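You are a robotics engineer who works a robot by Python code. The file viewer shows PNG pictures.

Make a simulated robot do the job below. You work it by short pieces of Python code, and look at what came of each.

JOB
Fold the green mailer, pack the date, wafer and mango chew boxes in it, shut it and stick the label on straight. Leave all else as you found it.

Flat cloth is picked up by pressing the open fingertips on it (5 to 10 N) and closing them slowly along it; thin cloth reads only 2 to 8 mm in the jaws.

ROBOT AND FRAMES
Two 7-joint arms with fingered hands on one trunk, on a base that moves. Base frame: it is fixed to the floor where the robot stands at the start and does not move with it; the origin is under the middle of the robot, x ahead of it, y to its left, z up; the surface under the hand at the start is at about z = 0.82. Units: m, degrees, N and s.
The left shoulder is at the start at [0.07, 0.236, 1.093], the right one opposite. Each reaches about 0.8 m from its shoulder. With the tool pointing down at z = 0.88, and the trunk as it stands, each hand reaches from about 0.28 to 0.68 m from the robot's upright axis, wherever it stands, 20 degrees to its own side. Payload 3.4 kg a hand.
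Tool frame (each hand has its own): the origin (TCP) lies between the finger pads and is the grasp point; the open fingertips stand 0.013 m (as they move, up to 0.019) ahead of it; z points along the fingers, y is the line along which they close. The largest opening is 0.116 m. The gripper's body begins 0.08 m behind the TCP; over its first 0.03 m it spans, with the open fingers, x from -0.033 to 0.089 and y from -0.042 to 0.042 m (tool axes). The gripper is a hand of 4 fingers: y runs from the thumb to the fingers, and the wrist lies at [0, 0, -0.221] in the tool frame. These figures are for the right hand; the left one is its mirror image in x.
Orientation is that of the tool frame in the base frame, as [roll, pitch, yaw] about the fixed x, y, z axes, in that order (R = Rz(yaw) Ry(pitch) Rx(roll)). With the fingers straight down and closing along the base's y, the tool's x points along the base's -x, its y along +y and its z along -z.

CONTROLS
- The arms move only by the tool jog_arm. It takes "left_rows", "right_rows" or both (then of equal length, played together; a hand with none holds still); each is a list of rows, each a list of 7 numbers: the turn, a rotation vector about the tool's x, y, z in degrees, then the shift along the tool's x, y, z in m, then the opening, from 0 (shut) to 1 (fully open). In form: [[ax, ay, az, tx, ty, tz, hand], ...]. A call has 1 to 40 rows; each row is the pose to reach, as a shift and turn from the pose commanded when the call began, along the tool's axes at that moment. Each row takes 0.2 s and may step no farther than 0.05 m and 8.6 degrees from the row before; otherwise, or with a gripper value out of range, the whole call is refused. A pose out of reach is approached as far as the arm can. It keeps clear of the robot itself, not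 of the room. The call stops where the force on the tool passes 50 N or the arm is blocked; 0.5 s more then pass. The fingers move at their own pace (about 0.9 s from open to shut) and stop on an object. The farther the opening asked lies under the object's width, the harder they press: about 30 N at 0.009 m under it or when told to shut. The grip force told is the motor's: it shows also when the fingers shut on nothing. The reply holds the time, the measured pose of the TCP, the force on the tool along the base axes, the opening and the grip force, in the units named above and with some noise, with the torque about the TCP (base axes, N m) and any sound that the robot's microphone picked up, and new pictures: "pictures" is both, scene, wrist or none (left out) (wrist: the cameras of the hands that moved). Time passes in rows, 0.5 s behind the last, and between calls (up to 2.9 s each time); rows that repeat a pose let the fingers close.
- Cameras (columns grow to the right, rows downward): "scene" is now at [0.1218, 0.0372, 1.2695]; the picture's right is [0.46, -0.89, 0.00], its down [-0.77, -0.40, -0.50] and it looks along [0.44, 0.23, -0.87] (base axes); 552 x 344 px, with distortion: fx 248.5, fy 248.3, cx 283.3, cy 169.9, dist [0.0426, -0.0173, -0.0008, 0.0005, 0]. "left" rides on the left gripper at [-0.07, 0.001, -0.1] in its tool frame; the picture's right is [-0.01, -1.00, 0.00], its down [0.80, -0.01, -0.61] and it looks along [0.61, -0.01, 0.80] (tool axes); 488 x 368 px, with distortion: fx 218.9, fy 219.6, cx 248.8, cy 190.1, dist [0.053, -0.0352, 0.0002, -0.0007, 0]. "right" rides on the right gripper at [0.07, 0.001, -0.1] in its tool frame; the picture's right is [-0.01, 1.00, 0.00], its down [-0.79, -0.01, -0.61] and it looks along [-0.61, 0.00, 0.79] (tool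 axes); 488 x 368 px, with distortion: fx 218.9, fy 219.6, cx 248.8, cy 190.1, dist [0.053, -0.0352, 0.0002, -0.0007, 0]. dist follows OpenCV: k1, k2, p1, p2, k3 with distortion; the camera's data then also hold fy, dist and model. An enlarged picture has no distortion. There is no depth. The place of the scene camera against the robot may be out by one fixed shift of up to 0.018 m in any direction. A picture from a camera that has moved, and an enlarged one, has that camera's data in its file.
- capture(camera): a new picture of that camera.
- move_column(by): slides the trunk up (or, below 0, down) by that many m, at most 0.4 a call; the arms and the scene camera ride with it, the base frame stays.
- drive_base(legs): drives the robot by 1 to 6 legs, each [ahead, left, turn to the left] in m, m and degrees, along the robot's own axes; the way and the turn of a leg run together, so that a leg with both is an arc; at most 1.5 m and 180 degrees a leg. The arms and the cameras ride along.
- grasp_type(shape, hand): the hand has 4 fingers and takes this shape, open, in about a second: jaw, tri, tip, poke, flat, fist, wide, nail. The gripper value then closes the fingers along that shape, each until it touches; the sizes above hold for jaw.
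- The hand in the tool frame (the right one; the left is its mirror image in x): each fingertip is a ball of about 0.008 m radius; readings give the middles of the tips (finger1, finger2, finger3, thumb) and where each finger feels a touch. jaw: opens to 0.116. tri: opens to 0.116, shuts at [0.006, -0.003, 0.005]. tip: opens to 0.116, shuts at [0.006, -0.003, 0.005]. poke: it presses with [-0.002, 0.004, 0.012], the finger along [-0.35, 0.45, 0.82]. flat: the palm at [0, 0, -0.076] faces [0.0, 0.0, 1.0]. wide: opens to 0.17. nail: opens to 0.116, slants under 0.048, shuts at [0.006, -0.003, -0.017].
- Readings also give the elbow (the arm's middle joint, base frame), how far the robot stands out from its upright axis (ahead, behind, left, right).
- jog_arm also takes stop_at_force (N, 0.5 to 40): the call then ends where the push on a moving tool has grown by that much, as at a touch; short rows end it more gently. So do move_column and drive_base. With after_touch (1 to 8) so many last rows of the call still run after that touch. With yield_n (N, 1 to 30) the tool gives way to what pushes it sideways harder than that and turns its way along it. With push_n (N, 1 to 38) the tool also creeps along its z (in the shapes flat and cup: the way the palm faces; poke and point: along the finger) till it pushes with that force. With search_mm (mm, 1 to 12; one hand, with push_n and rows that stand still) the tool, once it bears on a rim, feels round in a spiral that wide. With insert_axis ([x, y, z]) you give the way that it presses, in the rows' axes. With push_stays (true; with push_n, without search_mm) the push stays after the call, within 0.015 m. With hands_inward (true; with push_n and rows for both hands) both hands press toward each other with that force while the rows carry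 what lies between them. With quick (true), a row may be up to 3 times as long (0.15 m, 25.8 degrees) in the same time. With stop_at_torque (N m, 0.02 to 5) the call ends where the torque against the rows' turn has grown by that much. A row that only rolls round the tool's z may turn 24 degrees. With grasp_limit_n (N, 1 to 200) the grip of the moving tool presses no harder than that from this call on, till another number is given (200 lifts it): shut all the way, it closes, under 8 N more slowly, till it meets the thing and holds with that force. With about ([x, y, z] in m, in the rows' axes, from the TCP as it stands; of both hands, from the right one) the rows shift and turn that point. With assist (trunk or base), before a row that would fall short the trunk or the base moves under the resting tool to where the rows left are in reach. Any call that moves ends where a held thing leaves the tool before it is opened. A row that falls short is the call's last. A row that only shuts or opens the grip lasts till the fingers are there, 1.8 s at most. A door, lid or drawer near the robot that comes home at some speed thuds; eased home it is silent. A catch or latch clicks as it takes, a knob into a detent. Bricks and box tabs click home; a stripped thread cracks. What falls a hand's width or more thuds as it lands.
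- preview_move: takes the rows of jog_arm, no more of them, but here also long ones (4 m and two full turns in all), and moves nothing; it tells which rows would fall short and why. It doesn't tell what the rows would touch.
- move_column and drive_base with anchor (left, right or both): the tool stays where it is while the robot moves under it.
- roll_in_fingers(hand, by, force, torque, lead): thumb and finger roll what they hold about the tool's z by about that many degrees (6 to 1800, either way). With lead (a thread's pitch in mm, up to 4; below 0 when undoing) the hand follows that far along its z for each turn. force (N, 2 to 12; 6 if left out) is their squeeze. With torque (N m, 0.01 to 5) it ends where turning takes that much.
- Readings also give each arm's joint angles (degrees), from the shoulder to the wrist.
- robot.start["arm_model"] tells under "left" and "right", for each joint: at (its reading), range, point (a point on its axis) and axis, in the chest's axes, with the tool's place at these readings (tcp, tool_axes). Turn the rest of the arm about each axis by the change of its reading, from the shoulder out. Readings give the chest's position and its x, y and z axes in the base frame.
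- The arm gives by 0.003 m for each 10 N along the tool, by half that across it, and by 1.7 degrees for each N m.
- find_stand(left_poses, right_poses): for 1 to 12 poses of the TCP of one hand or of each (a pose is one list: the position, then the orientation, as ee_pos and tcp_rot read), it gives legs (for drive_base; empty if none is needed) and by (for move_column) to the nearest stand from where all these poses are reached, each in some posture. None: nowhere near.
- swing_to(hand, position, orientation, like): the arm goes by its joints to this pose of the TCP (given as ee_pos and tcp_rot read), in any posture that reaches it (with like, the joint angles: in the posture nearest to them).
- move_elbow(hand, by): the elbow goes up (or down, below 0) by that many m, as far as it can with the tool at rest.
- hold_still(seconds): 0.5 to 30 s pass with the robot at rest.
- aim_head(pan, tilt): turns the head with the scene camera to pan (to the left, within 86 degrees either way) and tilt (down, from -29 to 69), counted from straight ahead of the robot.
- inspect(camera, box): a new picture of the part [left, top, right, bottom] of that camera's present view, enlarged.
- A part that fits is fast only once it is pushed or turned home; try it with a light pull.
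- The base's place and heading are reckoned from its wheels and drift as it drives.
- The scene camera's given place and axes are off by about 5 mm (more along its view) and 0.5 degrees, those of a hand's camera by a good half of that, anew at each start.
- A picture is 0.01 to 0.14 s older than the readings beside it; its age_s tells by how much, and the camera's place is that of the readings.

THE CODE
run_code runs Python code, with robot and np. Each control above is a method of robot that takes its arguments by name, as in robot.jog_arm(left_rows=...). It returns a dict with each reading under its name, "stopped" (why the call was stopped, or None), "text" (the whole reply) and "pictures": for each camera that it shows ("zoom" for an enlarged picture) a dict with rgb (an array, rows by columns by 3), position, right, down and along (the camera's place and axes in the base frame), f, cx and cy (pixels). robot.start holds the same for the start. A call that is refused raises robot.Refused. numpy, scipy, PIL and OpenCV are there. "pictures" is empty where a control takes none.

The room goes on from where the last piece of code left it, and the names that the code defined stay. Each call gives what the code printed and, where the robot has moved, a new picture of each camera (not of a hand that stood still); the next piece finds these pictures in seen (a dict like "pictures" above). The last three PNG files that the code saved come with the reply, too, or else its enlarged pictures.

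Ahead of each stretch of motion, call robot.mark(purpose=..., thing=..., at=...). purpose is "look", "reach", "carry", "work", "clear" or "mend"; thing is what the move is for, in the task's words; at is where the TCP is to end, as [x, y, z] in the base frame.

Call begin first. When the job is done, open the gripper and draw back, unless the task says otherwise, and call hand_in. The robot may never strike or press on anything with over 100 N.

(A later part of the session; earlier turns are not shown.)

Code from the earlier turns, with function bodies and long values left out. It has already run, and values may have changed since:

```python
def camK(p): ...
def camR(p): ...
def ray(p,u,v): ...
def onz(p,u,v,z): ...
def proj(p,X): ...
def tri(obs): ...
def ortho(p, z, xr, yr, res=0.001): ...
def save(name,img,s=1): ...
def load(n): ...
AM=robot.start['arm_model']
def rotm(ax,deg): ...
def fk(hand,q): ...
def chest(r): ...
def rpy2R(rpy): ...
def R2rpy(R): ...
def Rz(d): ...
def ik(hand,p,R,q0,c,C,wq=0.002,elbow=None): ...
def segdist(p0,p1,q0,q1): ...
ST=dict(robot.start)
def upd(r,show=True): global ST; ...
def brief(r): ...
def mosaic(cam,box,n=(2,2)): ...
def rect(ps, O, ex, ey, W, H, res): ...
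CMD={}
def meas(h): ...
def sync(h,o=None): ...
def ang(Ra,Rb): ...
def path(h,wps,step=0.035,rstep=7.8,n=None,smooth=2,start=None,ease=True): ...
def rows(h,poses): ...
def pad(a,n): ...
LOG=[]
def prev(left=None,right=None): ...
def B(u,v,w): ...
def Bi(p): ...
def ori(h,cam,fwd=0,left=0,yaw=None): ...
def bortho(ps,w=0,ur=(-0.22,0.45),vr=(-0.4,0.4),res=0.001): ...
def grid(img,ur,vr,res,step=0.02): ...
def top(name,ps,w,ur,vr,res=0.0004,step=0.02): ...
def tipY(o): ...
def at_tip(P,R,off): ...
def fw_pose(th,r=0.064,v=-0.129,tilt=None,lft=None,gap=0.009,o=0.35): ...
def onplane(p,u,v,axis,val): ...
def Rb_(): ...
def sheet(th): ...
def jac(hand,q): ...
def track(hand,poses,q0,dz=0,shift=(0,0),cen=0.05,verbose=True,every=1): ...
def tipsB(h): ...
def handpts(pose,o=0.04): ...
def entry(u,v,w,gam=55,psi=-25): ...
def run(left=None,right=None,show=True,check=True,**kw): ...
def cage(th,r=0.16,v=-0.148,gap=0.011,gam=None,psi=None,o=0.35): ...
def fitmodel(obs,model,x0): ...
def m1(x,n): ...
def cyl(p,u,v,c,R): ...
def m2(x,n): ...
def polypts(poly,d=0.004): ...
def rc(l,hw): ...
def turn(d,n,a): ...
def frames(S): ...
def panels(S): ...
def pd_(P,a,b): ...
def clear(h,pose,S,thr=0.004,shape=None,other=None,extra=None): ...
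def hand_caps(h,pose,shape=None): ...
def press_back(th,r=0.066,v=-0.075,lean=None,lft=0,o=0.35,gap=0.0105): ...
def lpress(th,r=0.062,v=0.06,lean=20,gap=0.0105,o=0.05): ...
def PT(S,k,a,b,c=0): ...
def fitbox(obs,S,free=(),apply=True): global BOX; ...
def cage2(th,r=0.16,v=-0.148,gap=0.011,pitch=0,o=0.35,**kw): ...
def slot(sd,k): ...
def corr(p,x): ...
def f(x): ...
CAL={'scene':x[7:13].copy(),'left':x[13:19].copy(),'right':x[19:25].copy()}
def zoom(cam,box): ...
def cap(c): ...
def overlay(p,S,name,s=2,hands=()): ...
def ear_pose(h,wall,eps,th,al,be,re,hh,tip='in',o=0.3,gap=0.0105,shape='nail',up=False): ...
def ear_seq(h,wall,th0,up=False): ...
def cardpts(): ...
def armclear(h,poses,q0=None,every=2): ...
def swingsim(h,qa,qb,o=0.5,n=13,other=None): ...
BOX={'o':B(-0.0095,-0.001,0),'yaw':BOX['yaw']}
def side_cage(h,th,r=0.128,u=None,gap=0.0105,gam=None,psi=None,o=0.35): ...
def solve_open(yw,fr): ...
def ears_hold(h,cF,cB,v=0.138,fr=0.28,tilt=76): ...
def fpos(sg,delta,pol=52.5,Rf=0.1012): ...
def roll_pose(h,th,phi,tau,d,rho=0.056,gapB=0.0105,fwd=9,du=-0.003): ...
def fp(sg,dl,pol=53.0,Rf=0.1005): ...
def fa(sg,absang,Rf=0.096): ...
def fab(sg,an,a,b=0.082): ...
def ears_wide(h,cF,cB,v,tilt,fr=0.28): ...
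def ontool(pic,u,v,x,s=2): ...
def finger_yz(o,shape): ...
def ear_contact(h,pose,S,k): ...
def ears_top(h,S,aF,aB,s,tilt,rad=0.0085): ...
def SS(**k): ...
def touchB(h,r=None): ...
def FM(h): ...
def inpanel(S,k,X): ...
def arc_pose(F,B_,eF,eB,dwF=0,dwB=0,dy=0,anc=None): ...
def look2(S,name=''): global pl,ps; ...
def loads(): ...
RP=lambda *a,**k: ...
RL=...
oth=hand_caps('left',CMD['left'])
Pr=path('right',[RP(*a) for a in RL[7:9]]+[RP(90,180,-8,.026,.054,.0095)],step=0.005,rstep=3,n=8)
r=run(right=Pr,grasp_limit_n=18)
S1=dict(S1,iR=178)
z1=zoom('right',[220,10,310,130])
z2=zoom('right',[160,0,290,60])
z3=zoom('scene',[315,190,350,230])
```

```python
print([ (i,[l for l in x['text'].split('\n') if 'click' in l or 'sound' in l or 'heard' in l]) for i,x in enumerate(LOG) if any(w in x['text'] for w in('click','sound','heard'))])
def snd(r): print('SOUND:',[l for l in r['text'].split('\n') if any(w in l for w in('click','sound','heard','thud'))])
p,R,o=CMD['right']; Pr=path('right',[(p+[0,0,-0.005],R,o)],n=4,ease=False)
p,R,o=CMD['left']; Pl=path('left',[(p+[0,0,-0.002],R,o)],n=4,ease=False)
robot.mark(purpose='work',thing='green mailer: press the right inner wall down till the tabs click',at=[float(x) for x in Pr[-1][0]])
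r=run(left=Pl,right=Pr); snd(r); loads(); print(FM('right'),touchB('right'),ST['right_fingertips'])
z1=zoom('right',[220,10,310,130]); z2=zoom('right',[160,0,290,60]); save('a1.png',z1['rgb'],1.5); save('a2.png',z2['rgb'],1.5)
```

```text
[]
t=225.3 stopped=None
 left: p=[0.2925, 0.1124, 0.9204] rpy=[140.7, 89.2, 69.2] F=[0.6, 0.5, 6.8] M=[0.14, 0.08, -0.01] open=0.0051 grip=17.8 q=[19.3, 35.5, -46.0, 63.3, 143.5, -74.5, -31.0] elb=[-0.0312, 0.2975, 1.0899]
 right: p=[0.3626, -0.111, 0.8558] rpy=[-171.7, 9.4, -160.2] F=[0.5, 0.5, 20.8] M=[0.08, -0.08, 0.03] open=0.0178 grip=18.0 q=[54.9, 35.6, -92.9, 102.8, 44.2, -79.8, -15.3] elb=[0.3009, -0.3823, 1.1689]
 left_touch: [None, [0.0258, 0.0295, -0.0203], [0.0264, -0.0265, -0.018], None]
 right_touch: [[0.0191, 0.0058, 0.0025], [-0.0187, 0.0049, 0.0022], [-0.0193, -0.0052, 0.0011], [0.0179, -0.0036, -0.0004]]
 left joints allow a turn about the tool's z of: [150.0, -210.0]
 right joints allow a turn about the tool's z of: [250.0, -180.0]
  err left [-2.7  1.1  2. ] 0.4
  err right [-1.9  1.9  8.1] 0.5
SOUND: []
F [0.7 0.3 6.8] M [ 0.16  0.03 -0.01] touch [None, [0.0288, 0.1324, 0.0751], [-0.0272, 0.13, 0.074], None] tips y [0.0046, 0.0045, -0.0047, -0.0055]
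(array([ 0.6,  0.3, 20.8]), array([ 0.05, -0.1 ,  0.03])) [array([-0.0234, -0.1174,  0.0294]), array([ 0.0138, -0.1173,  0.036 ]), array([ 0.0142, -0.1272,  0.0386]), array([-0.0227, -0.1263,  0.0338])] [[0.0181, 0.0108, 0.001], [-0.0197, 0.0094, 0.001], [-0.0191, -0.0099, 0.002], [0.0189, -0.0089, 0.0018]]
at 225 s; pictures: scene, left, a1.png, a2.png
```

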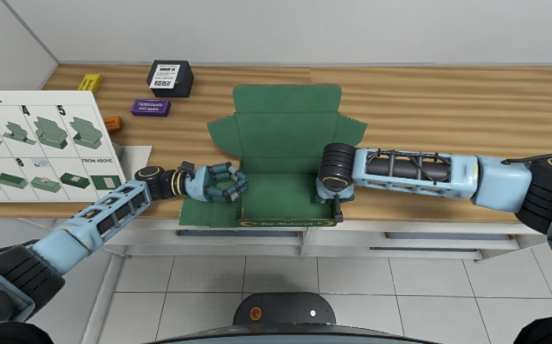

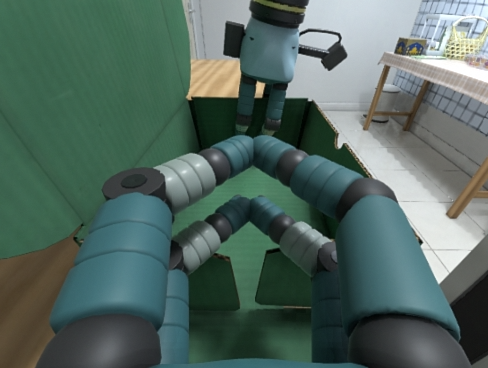

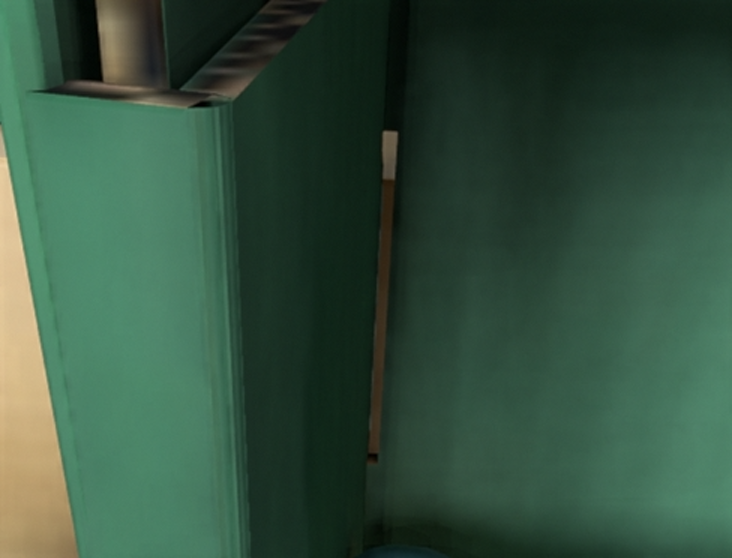

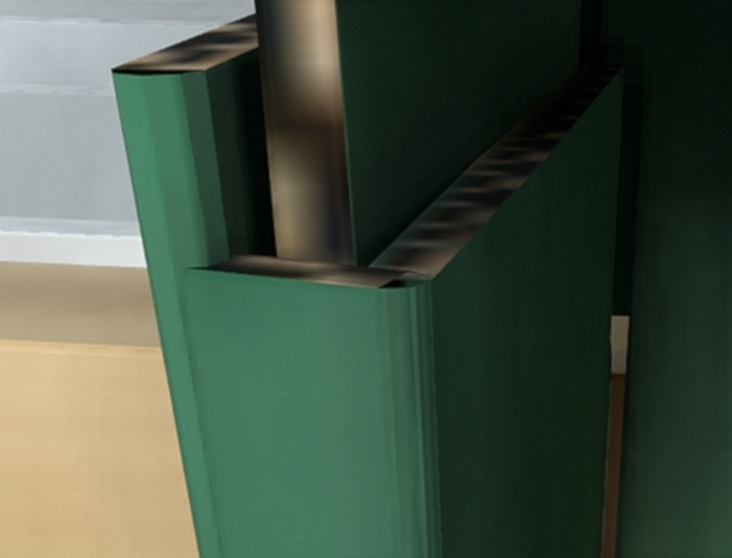

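```python
z1=zoom('left',[175,85,225,160]); z2=zoom('left',[275,85,325,160]); save('a1.png',np.hstack([z1['rgb'],z2['rgb']]),2.2)
g=lambda im,k=2.2: np.clip(255*(im/255.)**0.6*1.25,0,255).astype(np.uint8)
save('a1.png',g(np.hstack([z1['rgb'],z2['rgb']])),2.2)
z3=zoom('right',[250,0,300,50]); z4=zoom('right',[225,250,285,310]); save('a2.png',g(np.hstack([z3['rgb'],z4['rgb']])),2)
z5=zoom('scene',[322,205,337,222]); save('a3.png',g(z5['rgb']),2)
print(z1['rgb'].shape,z3['rgb'].shape)
```

```text
(372, 488, 3) (372, 488, 3)
at 225 s; pictures: a2.png, a3.png
```

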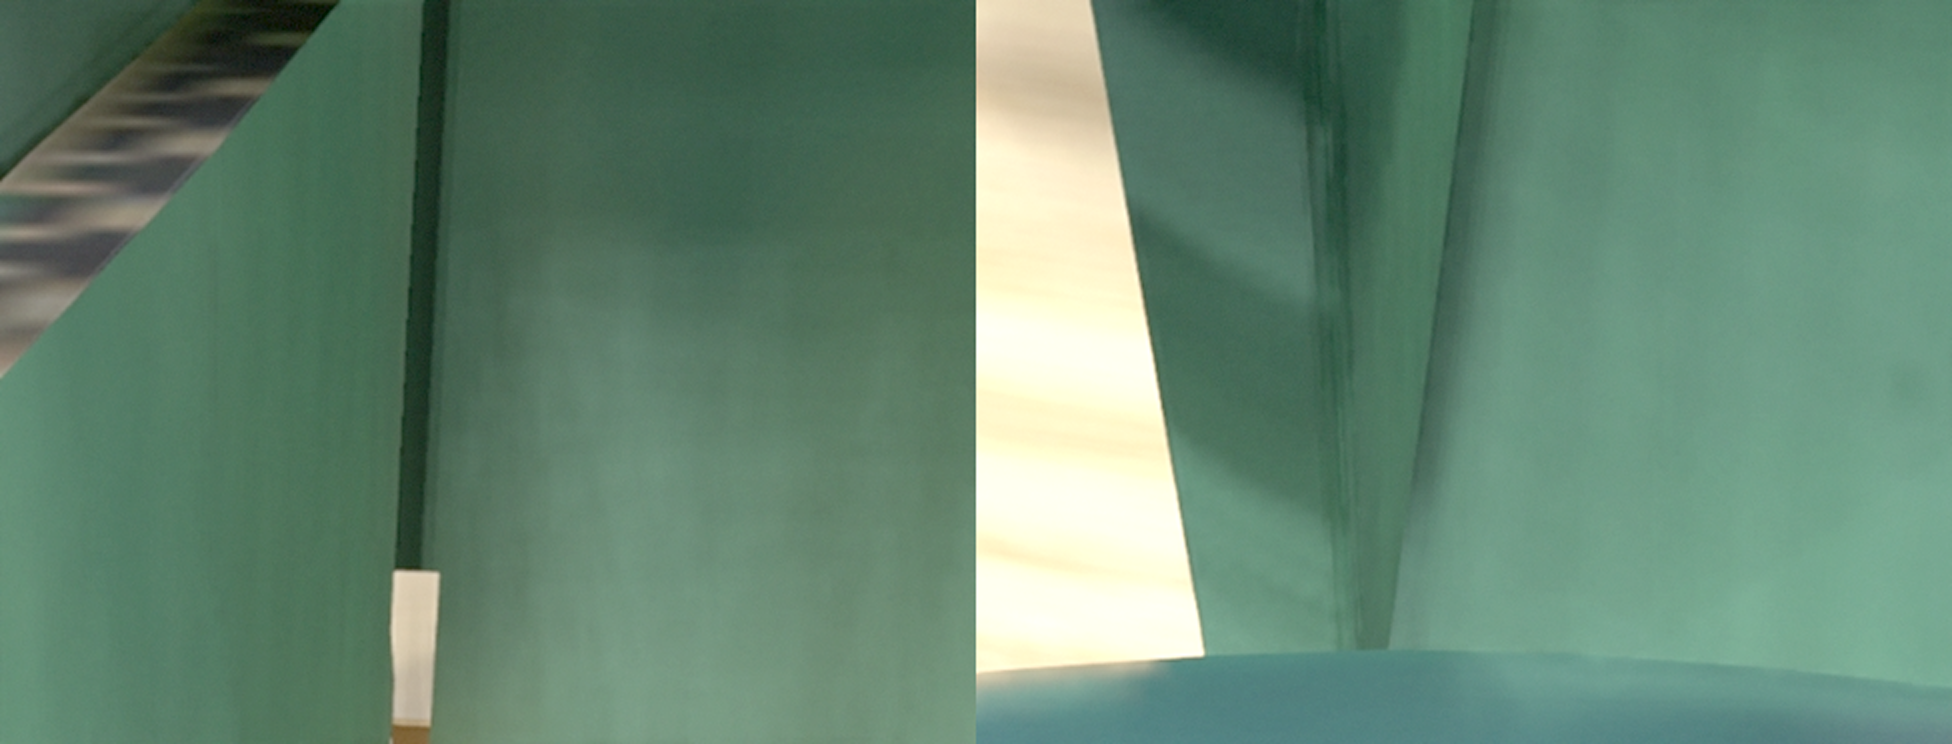

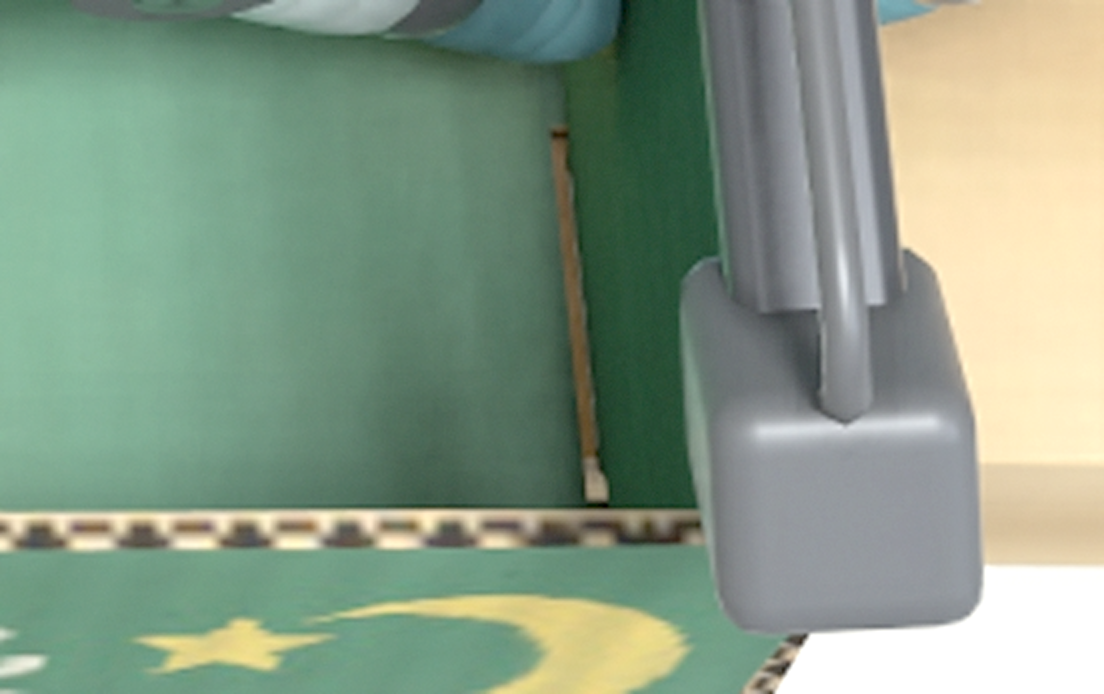

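```python
save('b1.png',g(z1['rgb']),2); save('b2.png',g(z2['rgb']),2)
z6=zoom('right',[255,25,285,95]); save('b3.png',g(z6['rgb']),2)
```

```text
at 225 s; pictures: b1.png, b2.png, b3.png
```

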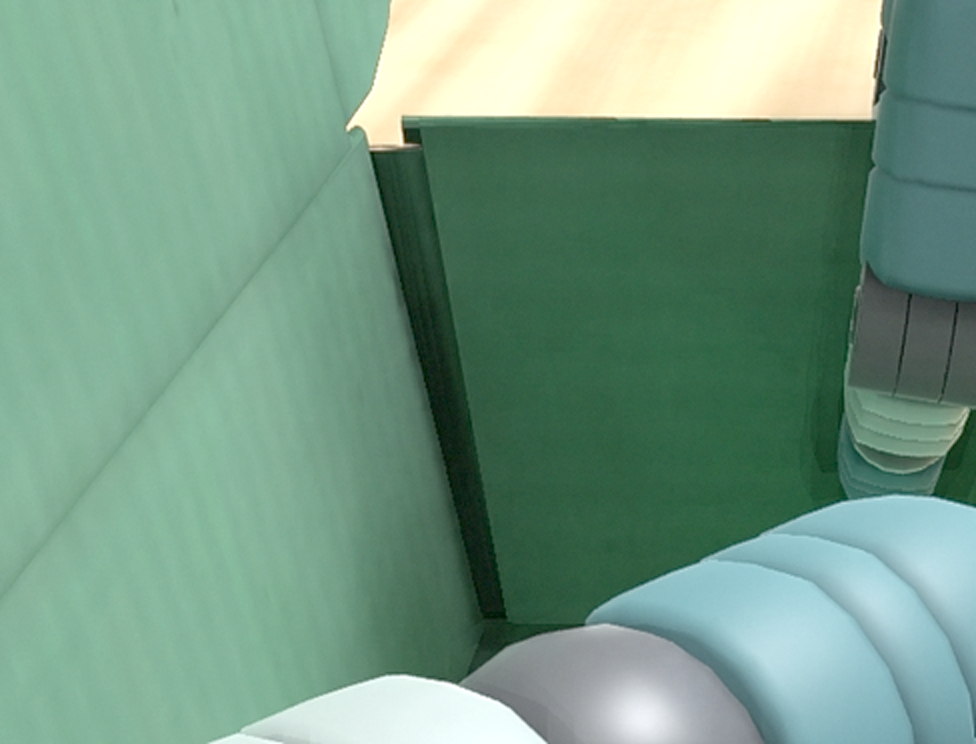

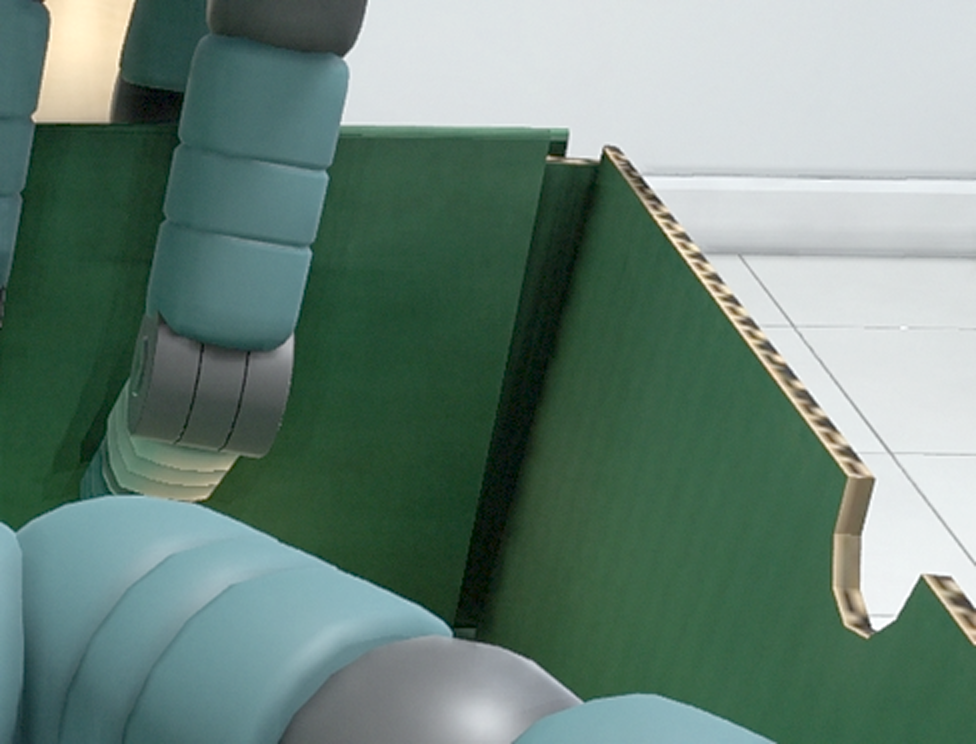

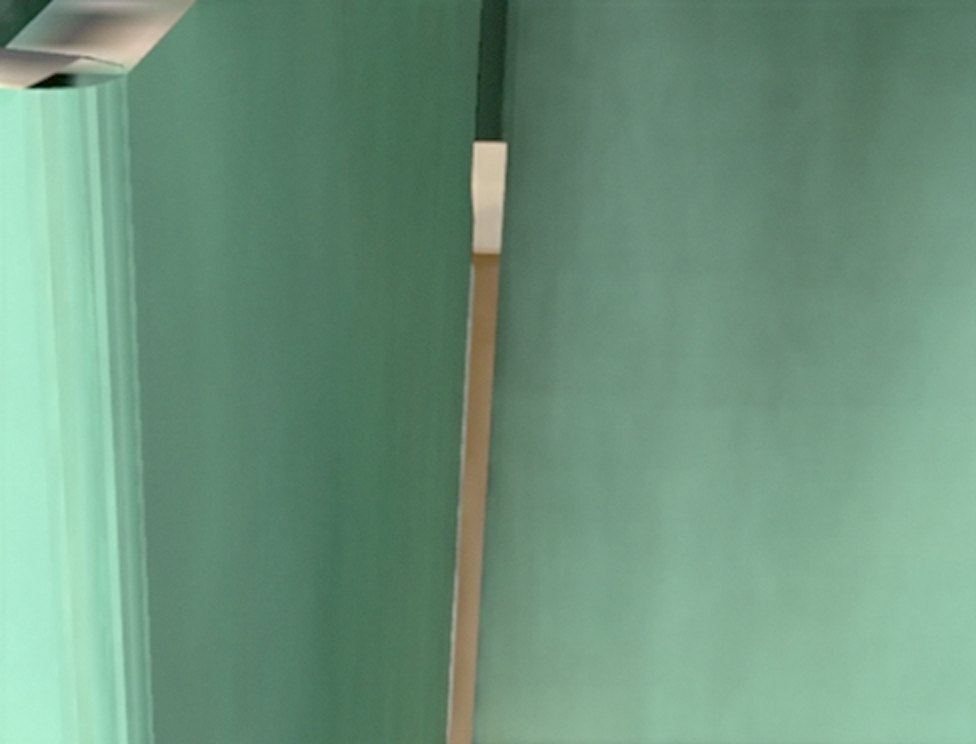

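```python
def rock(h,pose,c,axis,deg,dp=(0,0,0)):
    p,R,o=pose; Q=Rb_()@rotm(axis,deg)@Rb_().T; return (c+Q@(p-c)+np.array(dp),Q@R,o)
p,R,o=CMD['right']; c=p+R@np.array([0,-0.005,0.001])
Pr=[rock('right',CMD['right'],c,[1,0,0],-d,(0,0,0.002*d/12)) for d in (1.5,4.5,8,10.5,12)]
print(clear('right',(Pr[-1][0]+[0,0,0.007],Pr[-1][1],0.05),dict(S1,iR=180,B=84),thr=0.004))
robot.mark(purpose='work',thing='green mailer: press the right inner wall down till the tabs click',at=[float(x) for x in Pr[-1][0]])
r=run(right=Pr); snd(r); loads(); print(FM('right'),touchB('right'),ST['right_fingertips'])
z1=zoom('left',[175,85,225,160]); z2=zoom('right',[160,0,330,130]); save('b1.png',g(z1['rgb']),2); save('b2.png',g(z2['rgb']),2)
```

```text
f1tip/iR:-4.6 f3tip/oR:-3.6 f2tip/iR:-2.4 thtip/oR:-1.6 f3dist/oR:-1.2 f3tip/eBR:-0.7 f1tip/eFR:0.5
t=226.7 stopped=None
 left: p=[0.292, 0.1131, 0.9204] rpy=[143.7, 89.2, 72.1] F=[1.0, 1.1, 9.1] M=[0.18, 0.06, -0.01] open=0.0051 grip=17.5 q=[19.3, 35.7, -46.0, 63.6, 143.5, -74.3, -30.9] elb=[-0.0329, 0.2989, 1.0902]
 right: p=[0.3615, -0.1093, 0.8544] rpy=[-159.7, 8.8, -158.4] F=[-0.3, 1.7, 16.5] M=[0.14, -0.08, -0.02] open=0.0182 grip=17.4 q=[56.1, 26.3, -95.9, 96.0, 42.6, -91.2, -13.6] elb=[0.303, -0.3407, 1.1613]
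 left_touch: [None, [0.0265, 0.0285, -0.0212], [0.0261, -0.0266, -0.0187], None]
 right_touch: [[0.0191, 0.0053, 0.0011], [-0.0183, 0.0031, 0.0024], [-0.0188, -0.0079, 0.0016], [0.0183, -0.0063, -0.0004]]
 right joints allow a turn about the tool's z of: [240.0, -170.0]
  err right [-3.   3.6  5.8] 0.4
SOUND: []
F [1.3 0.7 9.1] M [ 0.19  0.   -0.01] touch [None, [0.0276, 0.1341, 0.0744], [-0.0275, 0.1316, 0.0743], None] tips y [0.0046, 0.0045, -0.0047, -0.0055]
(array([ 0.3,  1.7, 16.5]), array([ 0.11, -0.12, -0.02])) [array([-0.0242, -0.1168,  0.0286]), array([ 0.013 , -0.1173,  0.0339]), array([ 0.0133, -0.1273,  0.0385]), array([-0.0236, -0.1272,  0.0341])] [[0.0189, 0.0101, 0.0002], [-0.0193, 0.0082, -0.0007], [-0.0194, -0.0119, 0.0029], [0.0181, -0.0108, 0.0017]]
at 227 s; pictures: scene, right, b1.png, b2.png
```

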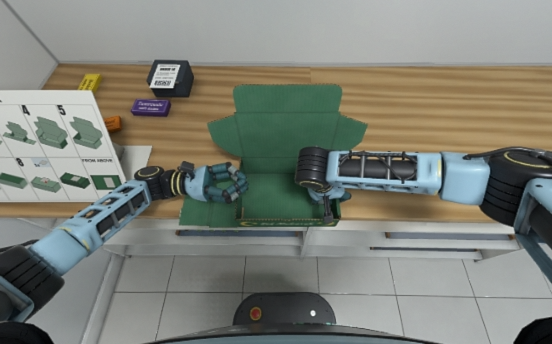

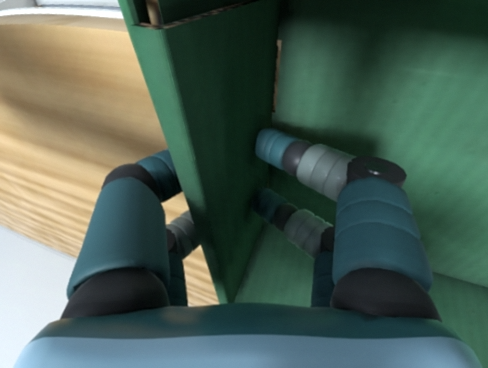

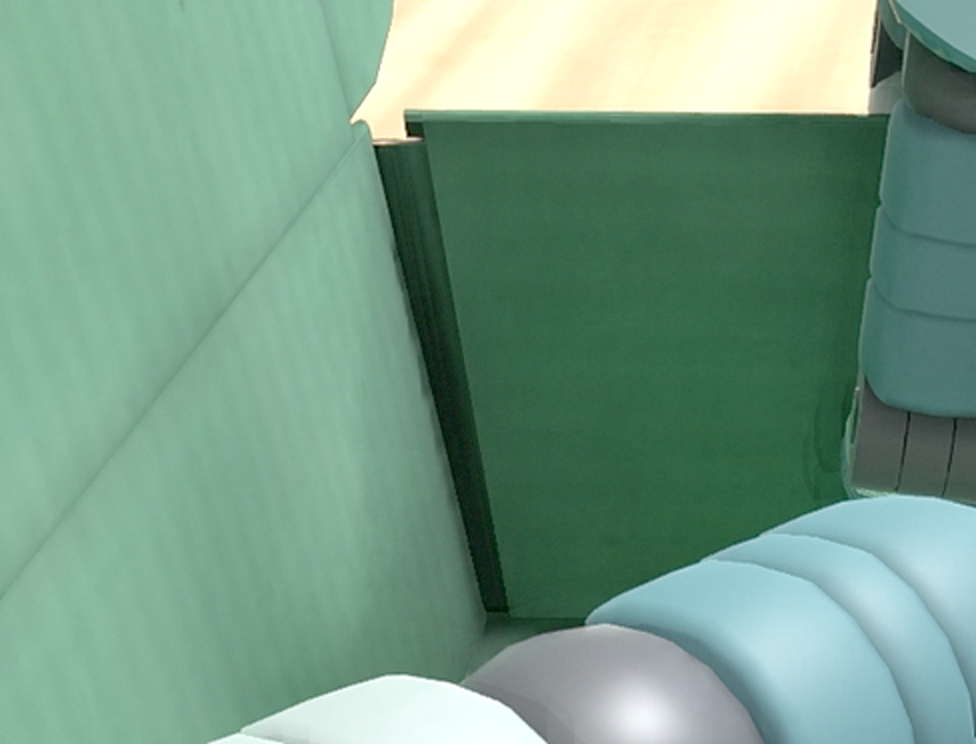

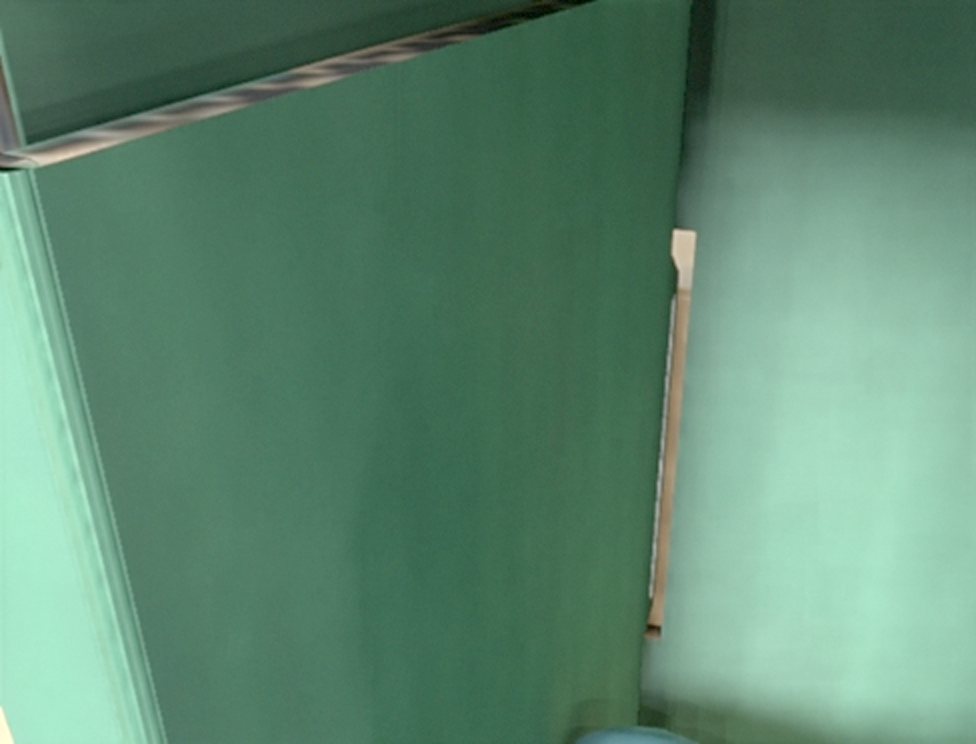

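```python
for x in LOG[-3:]: print([l for l in x['text'].split('\n') if not l.startswith(('left_','right_','chest','head','robot x','stands','trunk'))])
z=robot.inspect(camera='right',box=[262,30,292,60]); print(z['text']); z1=corr(z['pictures']['zoom'],CAL['right'])
z2=zoom('right',[258,95,288,125]); save('b1.png',g(z1['rgb']),2); save('b2.png',g(z2['rgb']),2)
z3=zoom('left',[195,138,220,158]); save('b3.png',g(z3['rgb']),2)
```

```text
['clock: 224.4', "right joints allow a turn about the tool's z of: [250.0, -180.0]"]
['clock: 225.3', "left joints allow a turn about the tool's z of: [150.0, -210.0]", "right joints allow a turn about the tool's z of: [250.0, -180.0]"]
['clock: 226.7', "right joints allow a turn about the tool's z of: [240.0, -170.0]"]
12.84 times; it has an f, cx and cy of its own
at 227 s; pictures: b1.png, b2.png, b3.png
```

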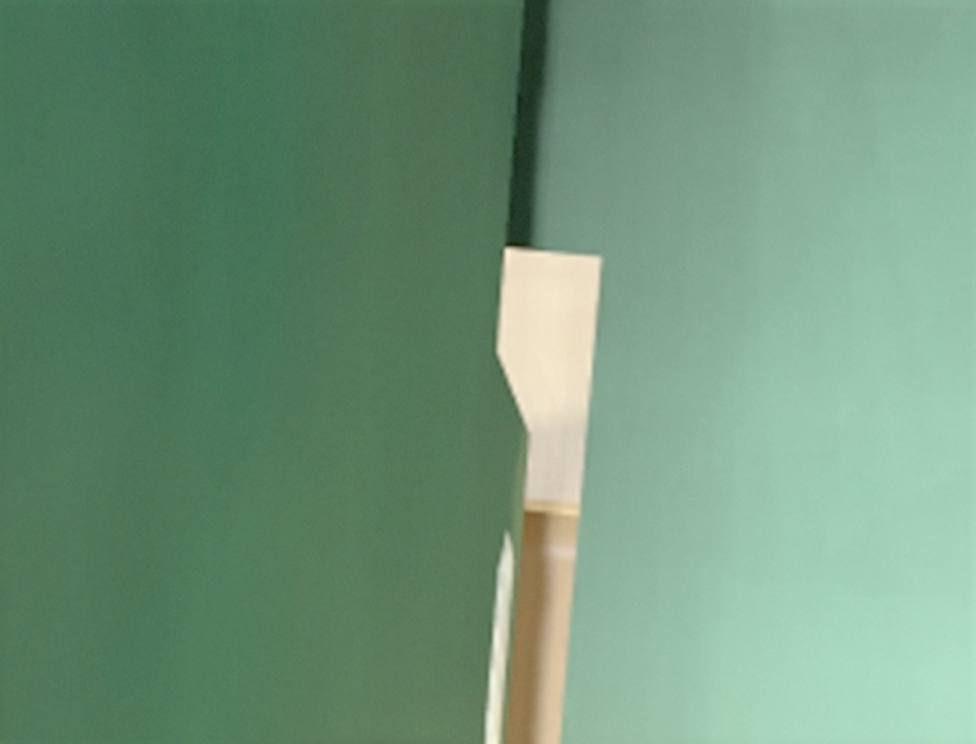

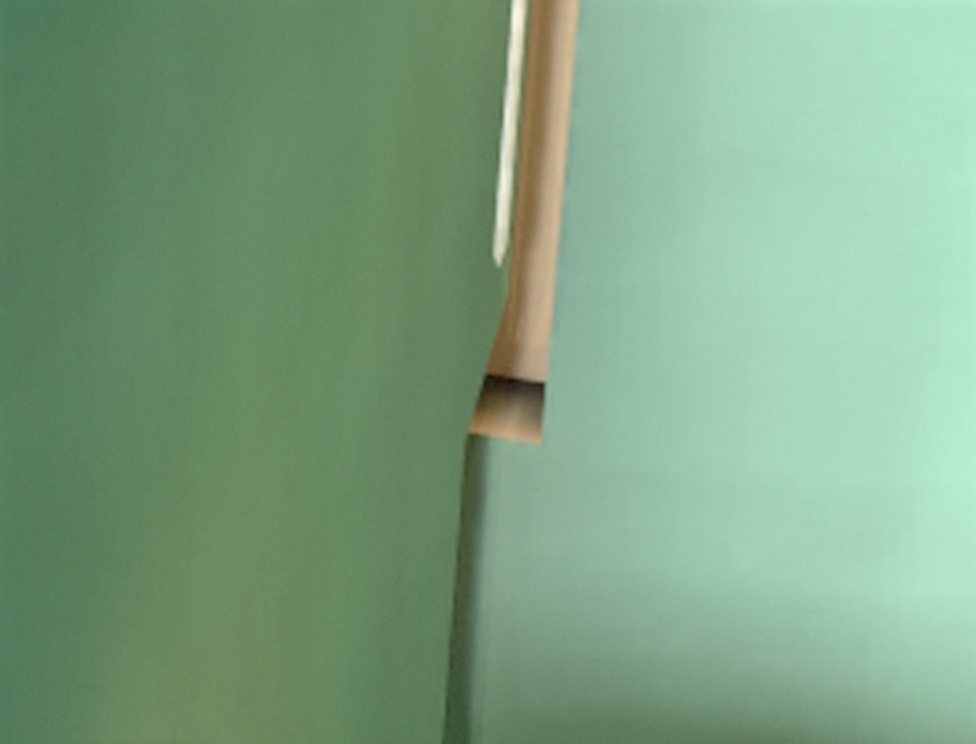

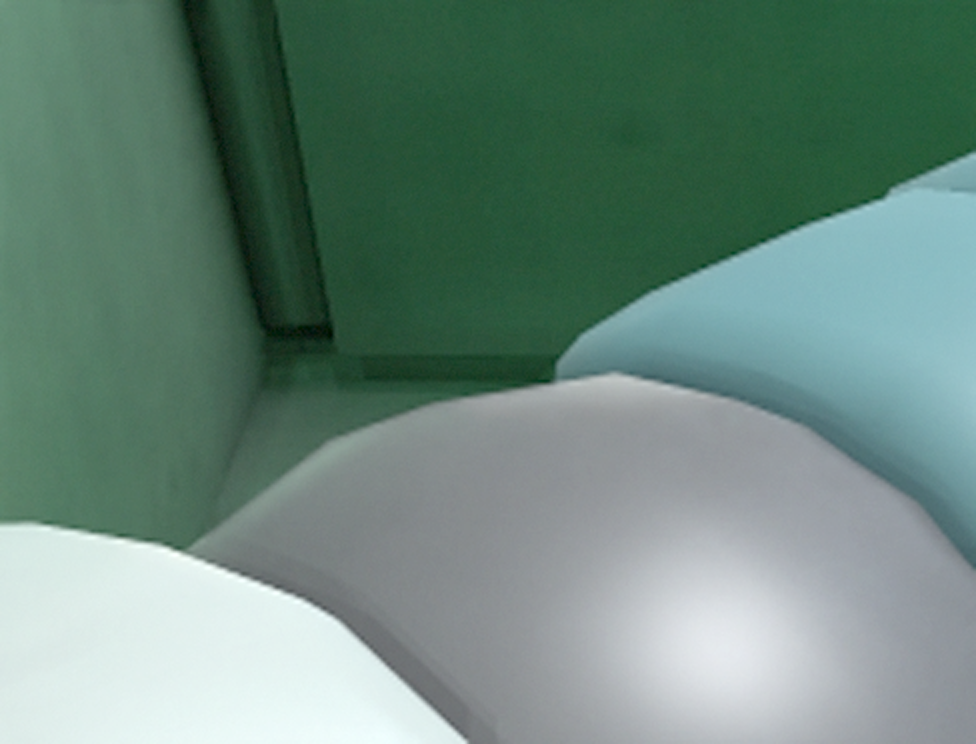

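```python
z1=zoom('left',[215,20,330,130]); save('b1.png',g(z1['rgb']),2)
z2=zoom('scene',[185,160,235,205]); save('b2.png',z2['rgb'],2)
print(AM['right']['range'])
```

```text
[[-66.0, 170.0], [-23.0, 147.0], [-147.0, 147.0], [2.0, 144.0], [-164.0, 164.0], [-115.0, 115.0], [-172.0, 172.0]]
at 227 s; pictures: b1.png, b2.png
```

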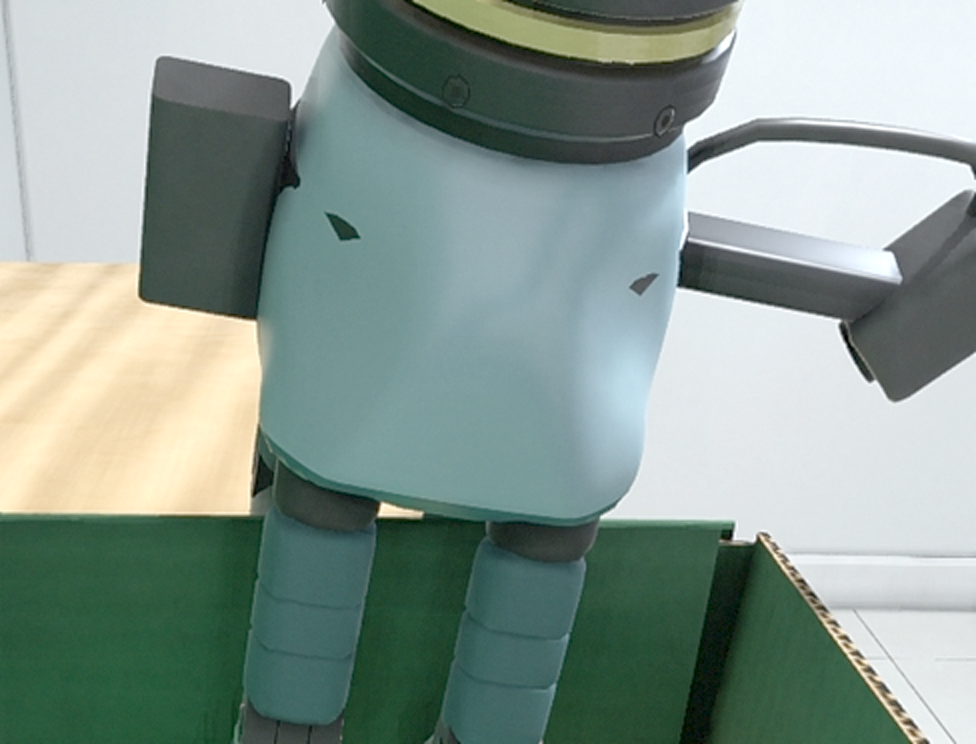

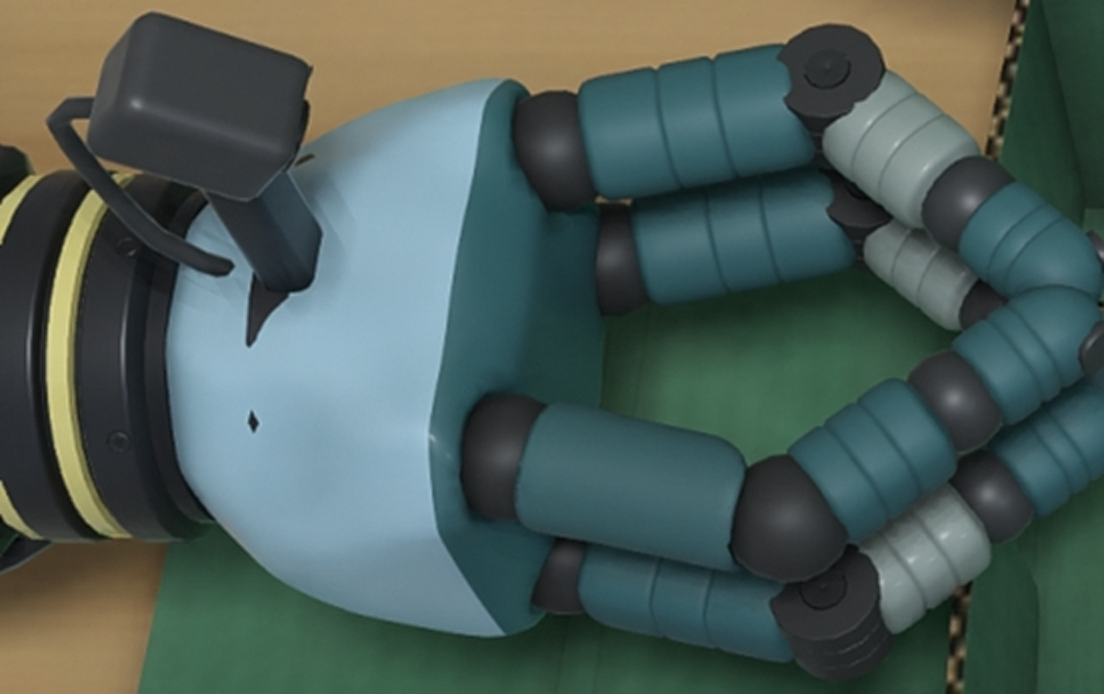

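```python
def pinch_pose(h,u,v,w,fwd,tau,o):
    sv=1 if h=='left' else -1; R=ori(h,180,fwd=fwd,left=-sv*tau); k=1 if h=='right' else -1
    return (at_tip(B(u,v,w),R,[k*0.019,0,0.003]),R,o)
p,R,o=CMD['right']; print('cmd front tips',Bi(p+R@np.array([0.019,0,0.003])),o); p,R=meas('right'); print('meas',Bi(p+R@np.array([0.019,0,0.003])))
BOXold=dict(BOX)
PP=[pinch_pose('right',-0.021,-0.125,0.026,14,-12,o),pinch_pose('right',-0.016,-0.125,0.022,30,-4,o),pinch_pose('right',-0.015,-0.125,0.014,30,-4,o)]
for q in PP: print(Bi(q[0]).round(3),clear('right',q,dict(S1,iR=180,B=84,F=84),thr=0.008,other=oth), 'palm edge',Bi(q[0]+q[1]@np.array([0.031,0,-0.079])).round(4))
print([ (n,a.round(3)) for n,a,b,r_ in hand_caps('right',PP[-1]) if n in('cam','stalk','j6')])
P=path('right',PP,step=0.004,rstep=4); print(len(P),robot.preview_move(right_rows=rows('right',P))['text'][:100]); _=track('right',PP,ST['right_joint angles'])
```

```text
cmd front tips [-0.0221 -0.1268  0.0231] 0.08620689655172412
meas [-0.0238 -0.1224  0.0287]
[-0.003 -0.123  0.033] f3tip/oR:-2.8 thtip/oR:-1.2 f3tip/eBR:-0.3 f1tip/iR:-0.1 f3dist/oR:0.8 thtip/eFR:1.7 f2tip/iR:1.9 palm edge [-0.0525 -0.1091  0.101 ]
[-0.001 -0.124  0.034] f3tip/oR:-2.5 thtip/oR:-1.3 f3tip/eBR:0.4 f1tip/iR:0.6 thtip/eFR:1.7 f2tip/iR:1.9 f3dist/oR:3.0 palm edge [-0.0674 -0.1205  0.0869]
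[-0.    -0.124  0.026] f3tip/oR:-2.4 thtip/oR:-1.4 f3tip/eBR:0.3 f1tip/iR:0.4 palm/iR:0.4 palm/sR:0.4 f1tip/base:0.6 palm edge [-0.0664 -0.1205  0.0789]
[('j6', array([-0.111, -0.111,  0.217])), ('cam', array([-0.122, -0.12 ,  0.081])), ('stalk', array([-0.084, -0.118,  0.11 ]))]
10 every row is in reach
right fingertips at the last pose, as now bent (base frame): [[0.347, -0.108, 
0 [ 54.  34. -94. 103.  38. -83. -13.] err 0 0 elbow [-0.15 -0.35  0.34] wrist [-0.06 -0.08  0.24]
1 [ 46.  42. -95. 113.  14. -74.  -3.] err 0 0 elbow [-0.19 -0.39  0.33] wrist [-0.11 -0.11  0.23]
2 [ 43.  42. -92. 111.  13. -73.  -5.] err 0 0 elbow [-0.19 -0.38  0.32] wrist [-0.11 -0.11  0.22]
at 227 s; pictures: scene
```

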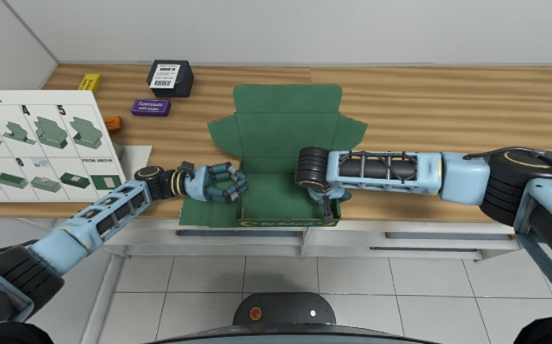

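```python
PP=[pinch_pose('right',-0.021,-0.1258,0.0235,14,-12,o),pinch_pose('right',-0.017,-0.125,0.020,30,-4,o),pinch_pose('right',-0.016,-0.125,0.013,30,-4,o)]
P=path('right',PP,step=0.004,rstep=4)
robot.mark(purpose='work',thing='green mailer: press the top of the right inner wall down with the palm',at=[float(x) for x in P[-1][0]])
r=run(right=P,grasp_limit_n=6); snd(r); loads(); print(FM('right'),touchB('right'),ST['right_fingertips'],tipsB('right').round(4))
z1=zoom('left',[175,20,330,160]); save('b1.png',g(z1['rgb']),2)
```

```text
t=229.0 stopped=None
 left: p=[0.2931, 0.1109, 0.9212] rpy=[146.5, 89.1, 75.0] F=[0.7, 0.8, 9.3] M=[0.2, 0.04, 0.03] open=0.0051 grip=17.8 q=[19.1, 35.8, -45.9, 63.8, 143.5, -74.2, -30.9] elb=[-0.0338, 0.2938, 1.0911]
 right: p=[0.365, -0.1099, 0.8466] rpy=[-174.8, 29.9, -159.1] F=[-0.4, 0.3, 4.0] M=[0.02, -0.03, -0.01] open=0.017 grip=6.0 q=[49.6, 40.8, -99.7, 111.7, 14.0, -73.3, 0.4] elb=[0.2812, -0.4119, 1.1552]
 left_touch: [None, [0.0262, 0.0284, -0.0212], [0.0261, -0.0263, -0.0182], None]
 right_touch: [None, [-0.0177, 0.0042, 0.0034], [-0.0187, -0.0054, 0.0011], [0.0179, -0.0029, 0.0022]]
 right joints allow a turn about the tool's z of: [250.0, -210.0]
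  err right [-1.9  1.6  1.5] 0.5
SOUND: []
F [0.9 0.5 9.3] M [ 0.2  -0.03  0.03] touch [None, [0.0278, 0.1317, 0.0755], [-0.0269, 0.1287, 0.0751], None] tips y [0.0046, 0.0045, -0.0047, -0.0055]
(array([-0.3,  0.4,  4. ]), array([ 0.01, -0.03, -0.01])) [None, array([ 0.0147, -0.1174,  0.0322]), array([ 0.0144, -0.1268,  0.0354]), array([-0.0168, -0.1258,  0.016 ])] [[0.0191, 0.0135, 0.0017], [-0.0199, 0.0107, 0.0019], [-0.0193, -0.011, 0.0024], [0.0192, -0.0117, 0.0016]] [[-0.018  -0.1094  0.0146]
 [ 0.0158 -0.1108  0.034 ]
 [ 0.0155 -0.1325  0.035 ]
 [-0.0182 -0.1345  0.0166]]
at 229 s; pictures: scene, right, b1.png
```

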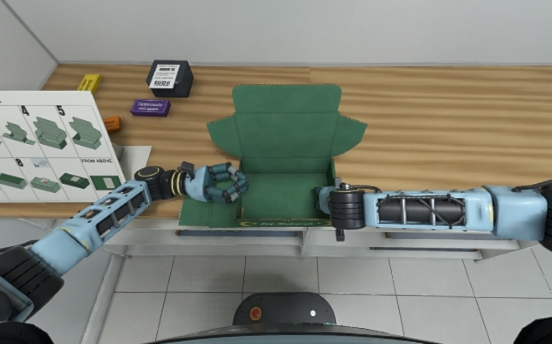

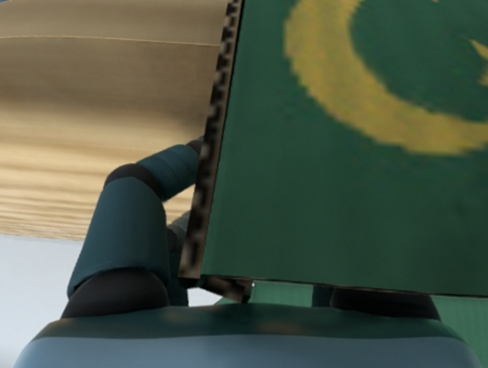

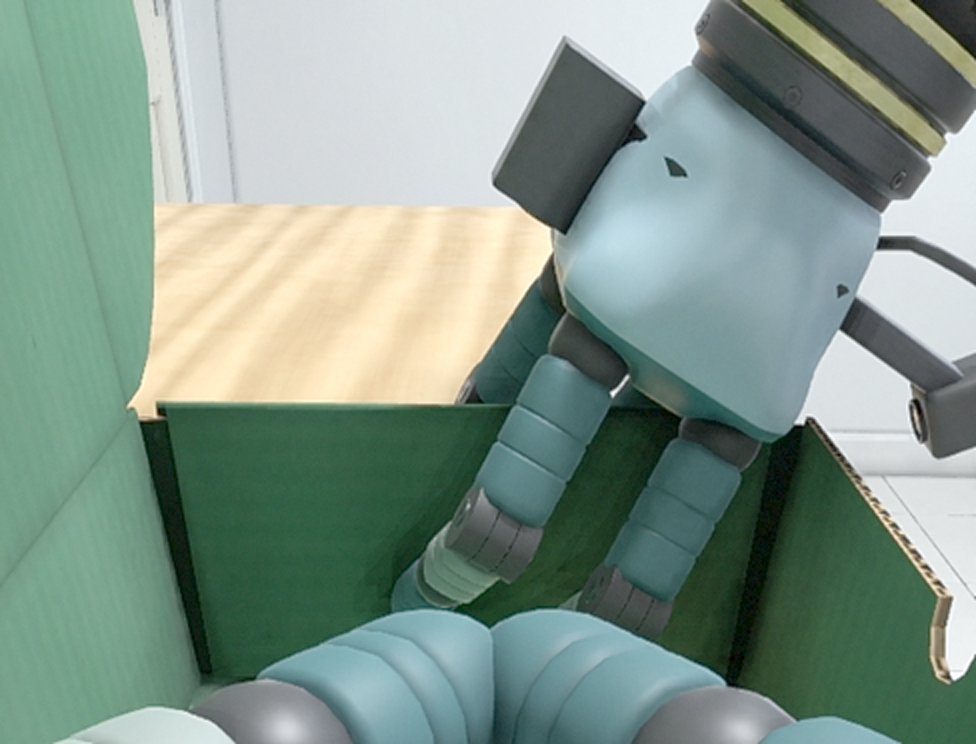

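```python
q=pinch_pose('right',-0.0135,-0.125,0.0095,34,-4,o)
P=path('right',[q],n=4,ease=False)
robot.mark(purpose='work',thing='green mailer: press the top of the right inner wall down with the palm',at=[float(x) for x in P[-1][0]])
r=run(right=P); snd(r); loads(); print(FM('right'),touchB('right'),ST['right_fingertips'],tipsB('right').round(4))
z1=zoom('left',[175,20,330,160]); save('b1.png',g(z1['rgb']),2)
```

```text
t=230.1 stopped=None
 left: p=[0.293, 0.1109, 0.9212] rpy=[145.5, 89.3, 73.9] F=[0.6, 0.9, 9.5] M=[0.2, 0.03, 0.02] open=0.0051 grip=18.3 q=[19.3, 35.6, -46.0, 63.5, 143.5, -74.4, -30.9] elb=[-0.0334, 0.2958, 1.0922]
 right: p=[0.3642, -0.1101, 0.8451] rpy=[-174.9, 33.2, -159.0] F=[-0.9, -1.1, 11.3] M=[-0.17, 0.58, -0.01] open=0.0173 grip=5.6 q=[48.4, 40.7, -100.5, 111.7, 9.0, -73.3, 2.7] elb=[0.2778, -0.4121, 1.1528]
 left_touch: [None, [0.0255, 0.0289, -0.0201], [0.0265, -0.0281, -0.018], None]
 right_touch: [[0.0235, 0.0125, 0.0093], [-0.0186, 0.0041, 0.0034], [-0.0191, -0.0066, 0.0021], [0.0178, -0.0046, 0.0017]]
 right joints allow a turn about the tool's z of: [240.0, -210.0]
  err right [-4.2  0.8  2.5] 0.8
SOUND: []
F [0.9 0.7 9.5] M [ 0.2  -0.03  0.02] touch [None, [0.0282, 0.1305, 0.0761], [-0.0288, 0.1285, 0.0747], None] tips y [0.0046, 0.0045, -0.0047, -0.0055]
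(array([-1.2, -0.8, 11.3]), array([ 0.02,  0.6 , -0.01])) [array([-0.0177, -0.111 ,  0.0036]), array([ 0.0142, -0.1174,  0.0321]), array([ 0.0139, -0.128 ,  0.0343]), array([-0.0172, -0.1273,  0.0143])] [[0.0183, 0.0131, 0.0013], [-0.0199, 0.0107, 0.0019], [-0.0186, -0.0115, 0.0029], [0.0192, -0.0117, 0.0016]] [[-0.0177 -0.1097  0.013 ]
 [ 0.0145 -0.1107  0.0336]
 [ 0.0139 -0.1329  0.0337]
 [-0.0184 -0.1345  0.0141]]
at 230 s; pictures: scene, right, b1.png
```

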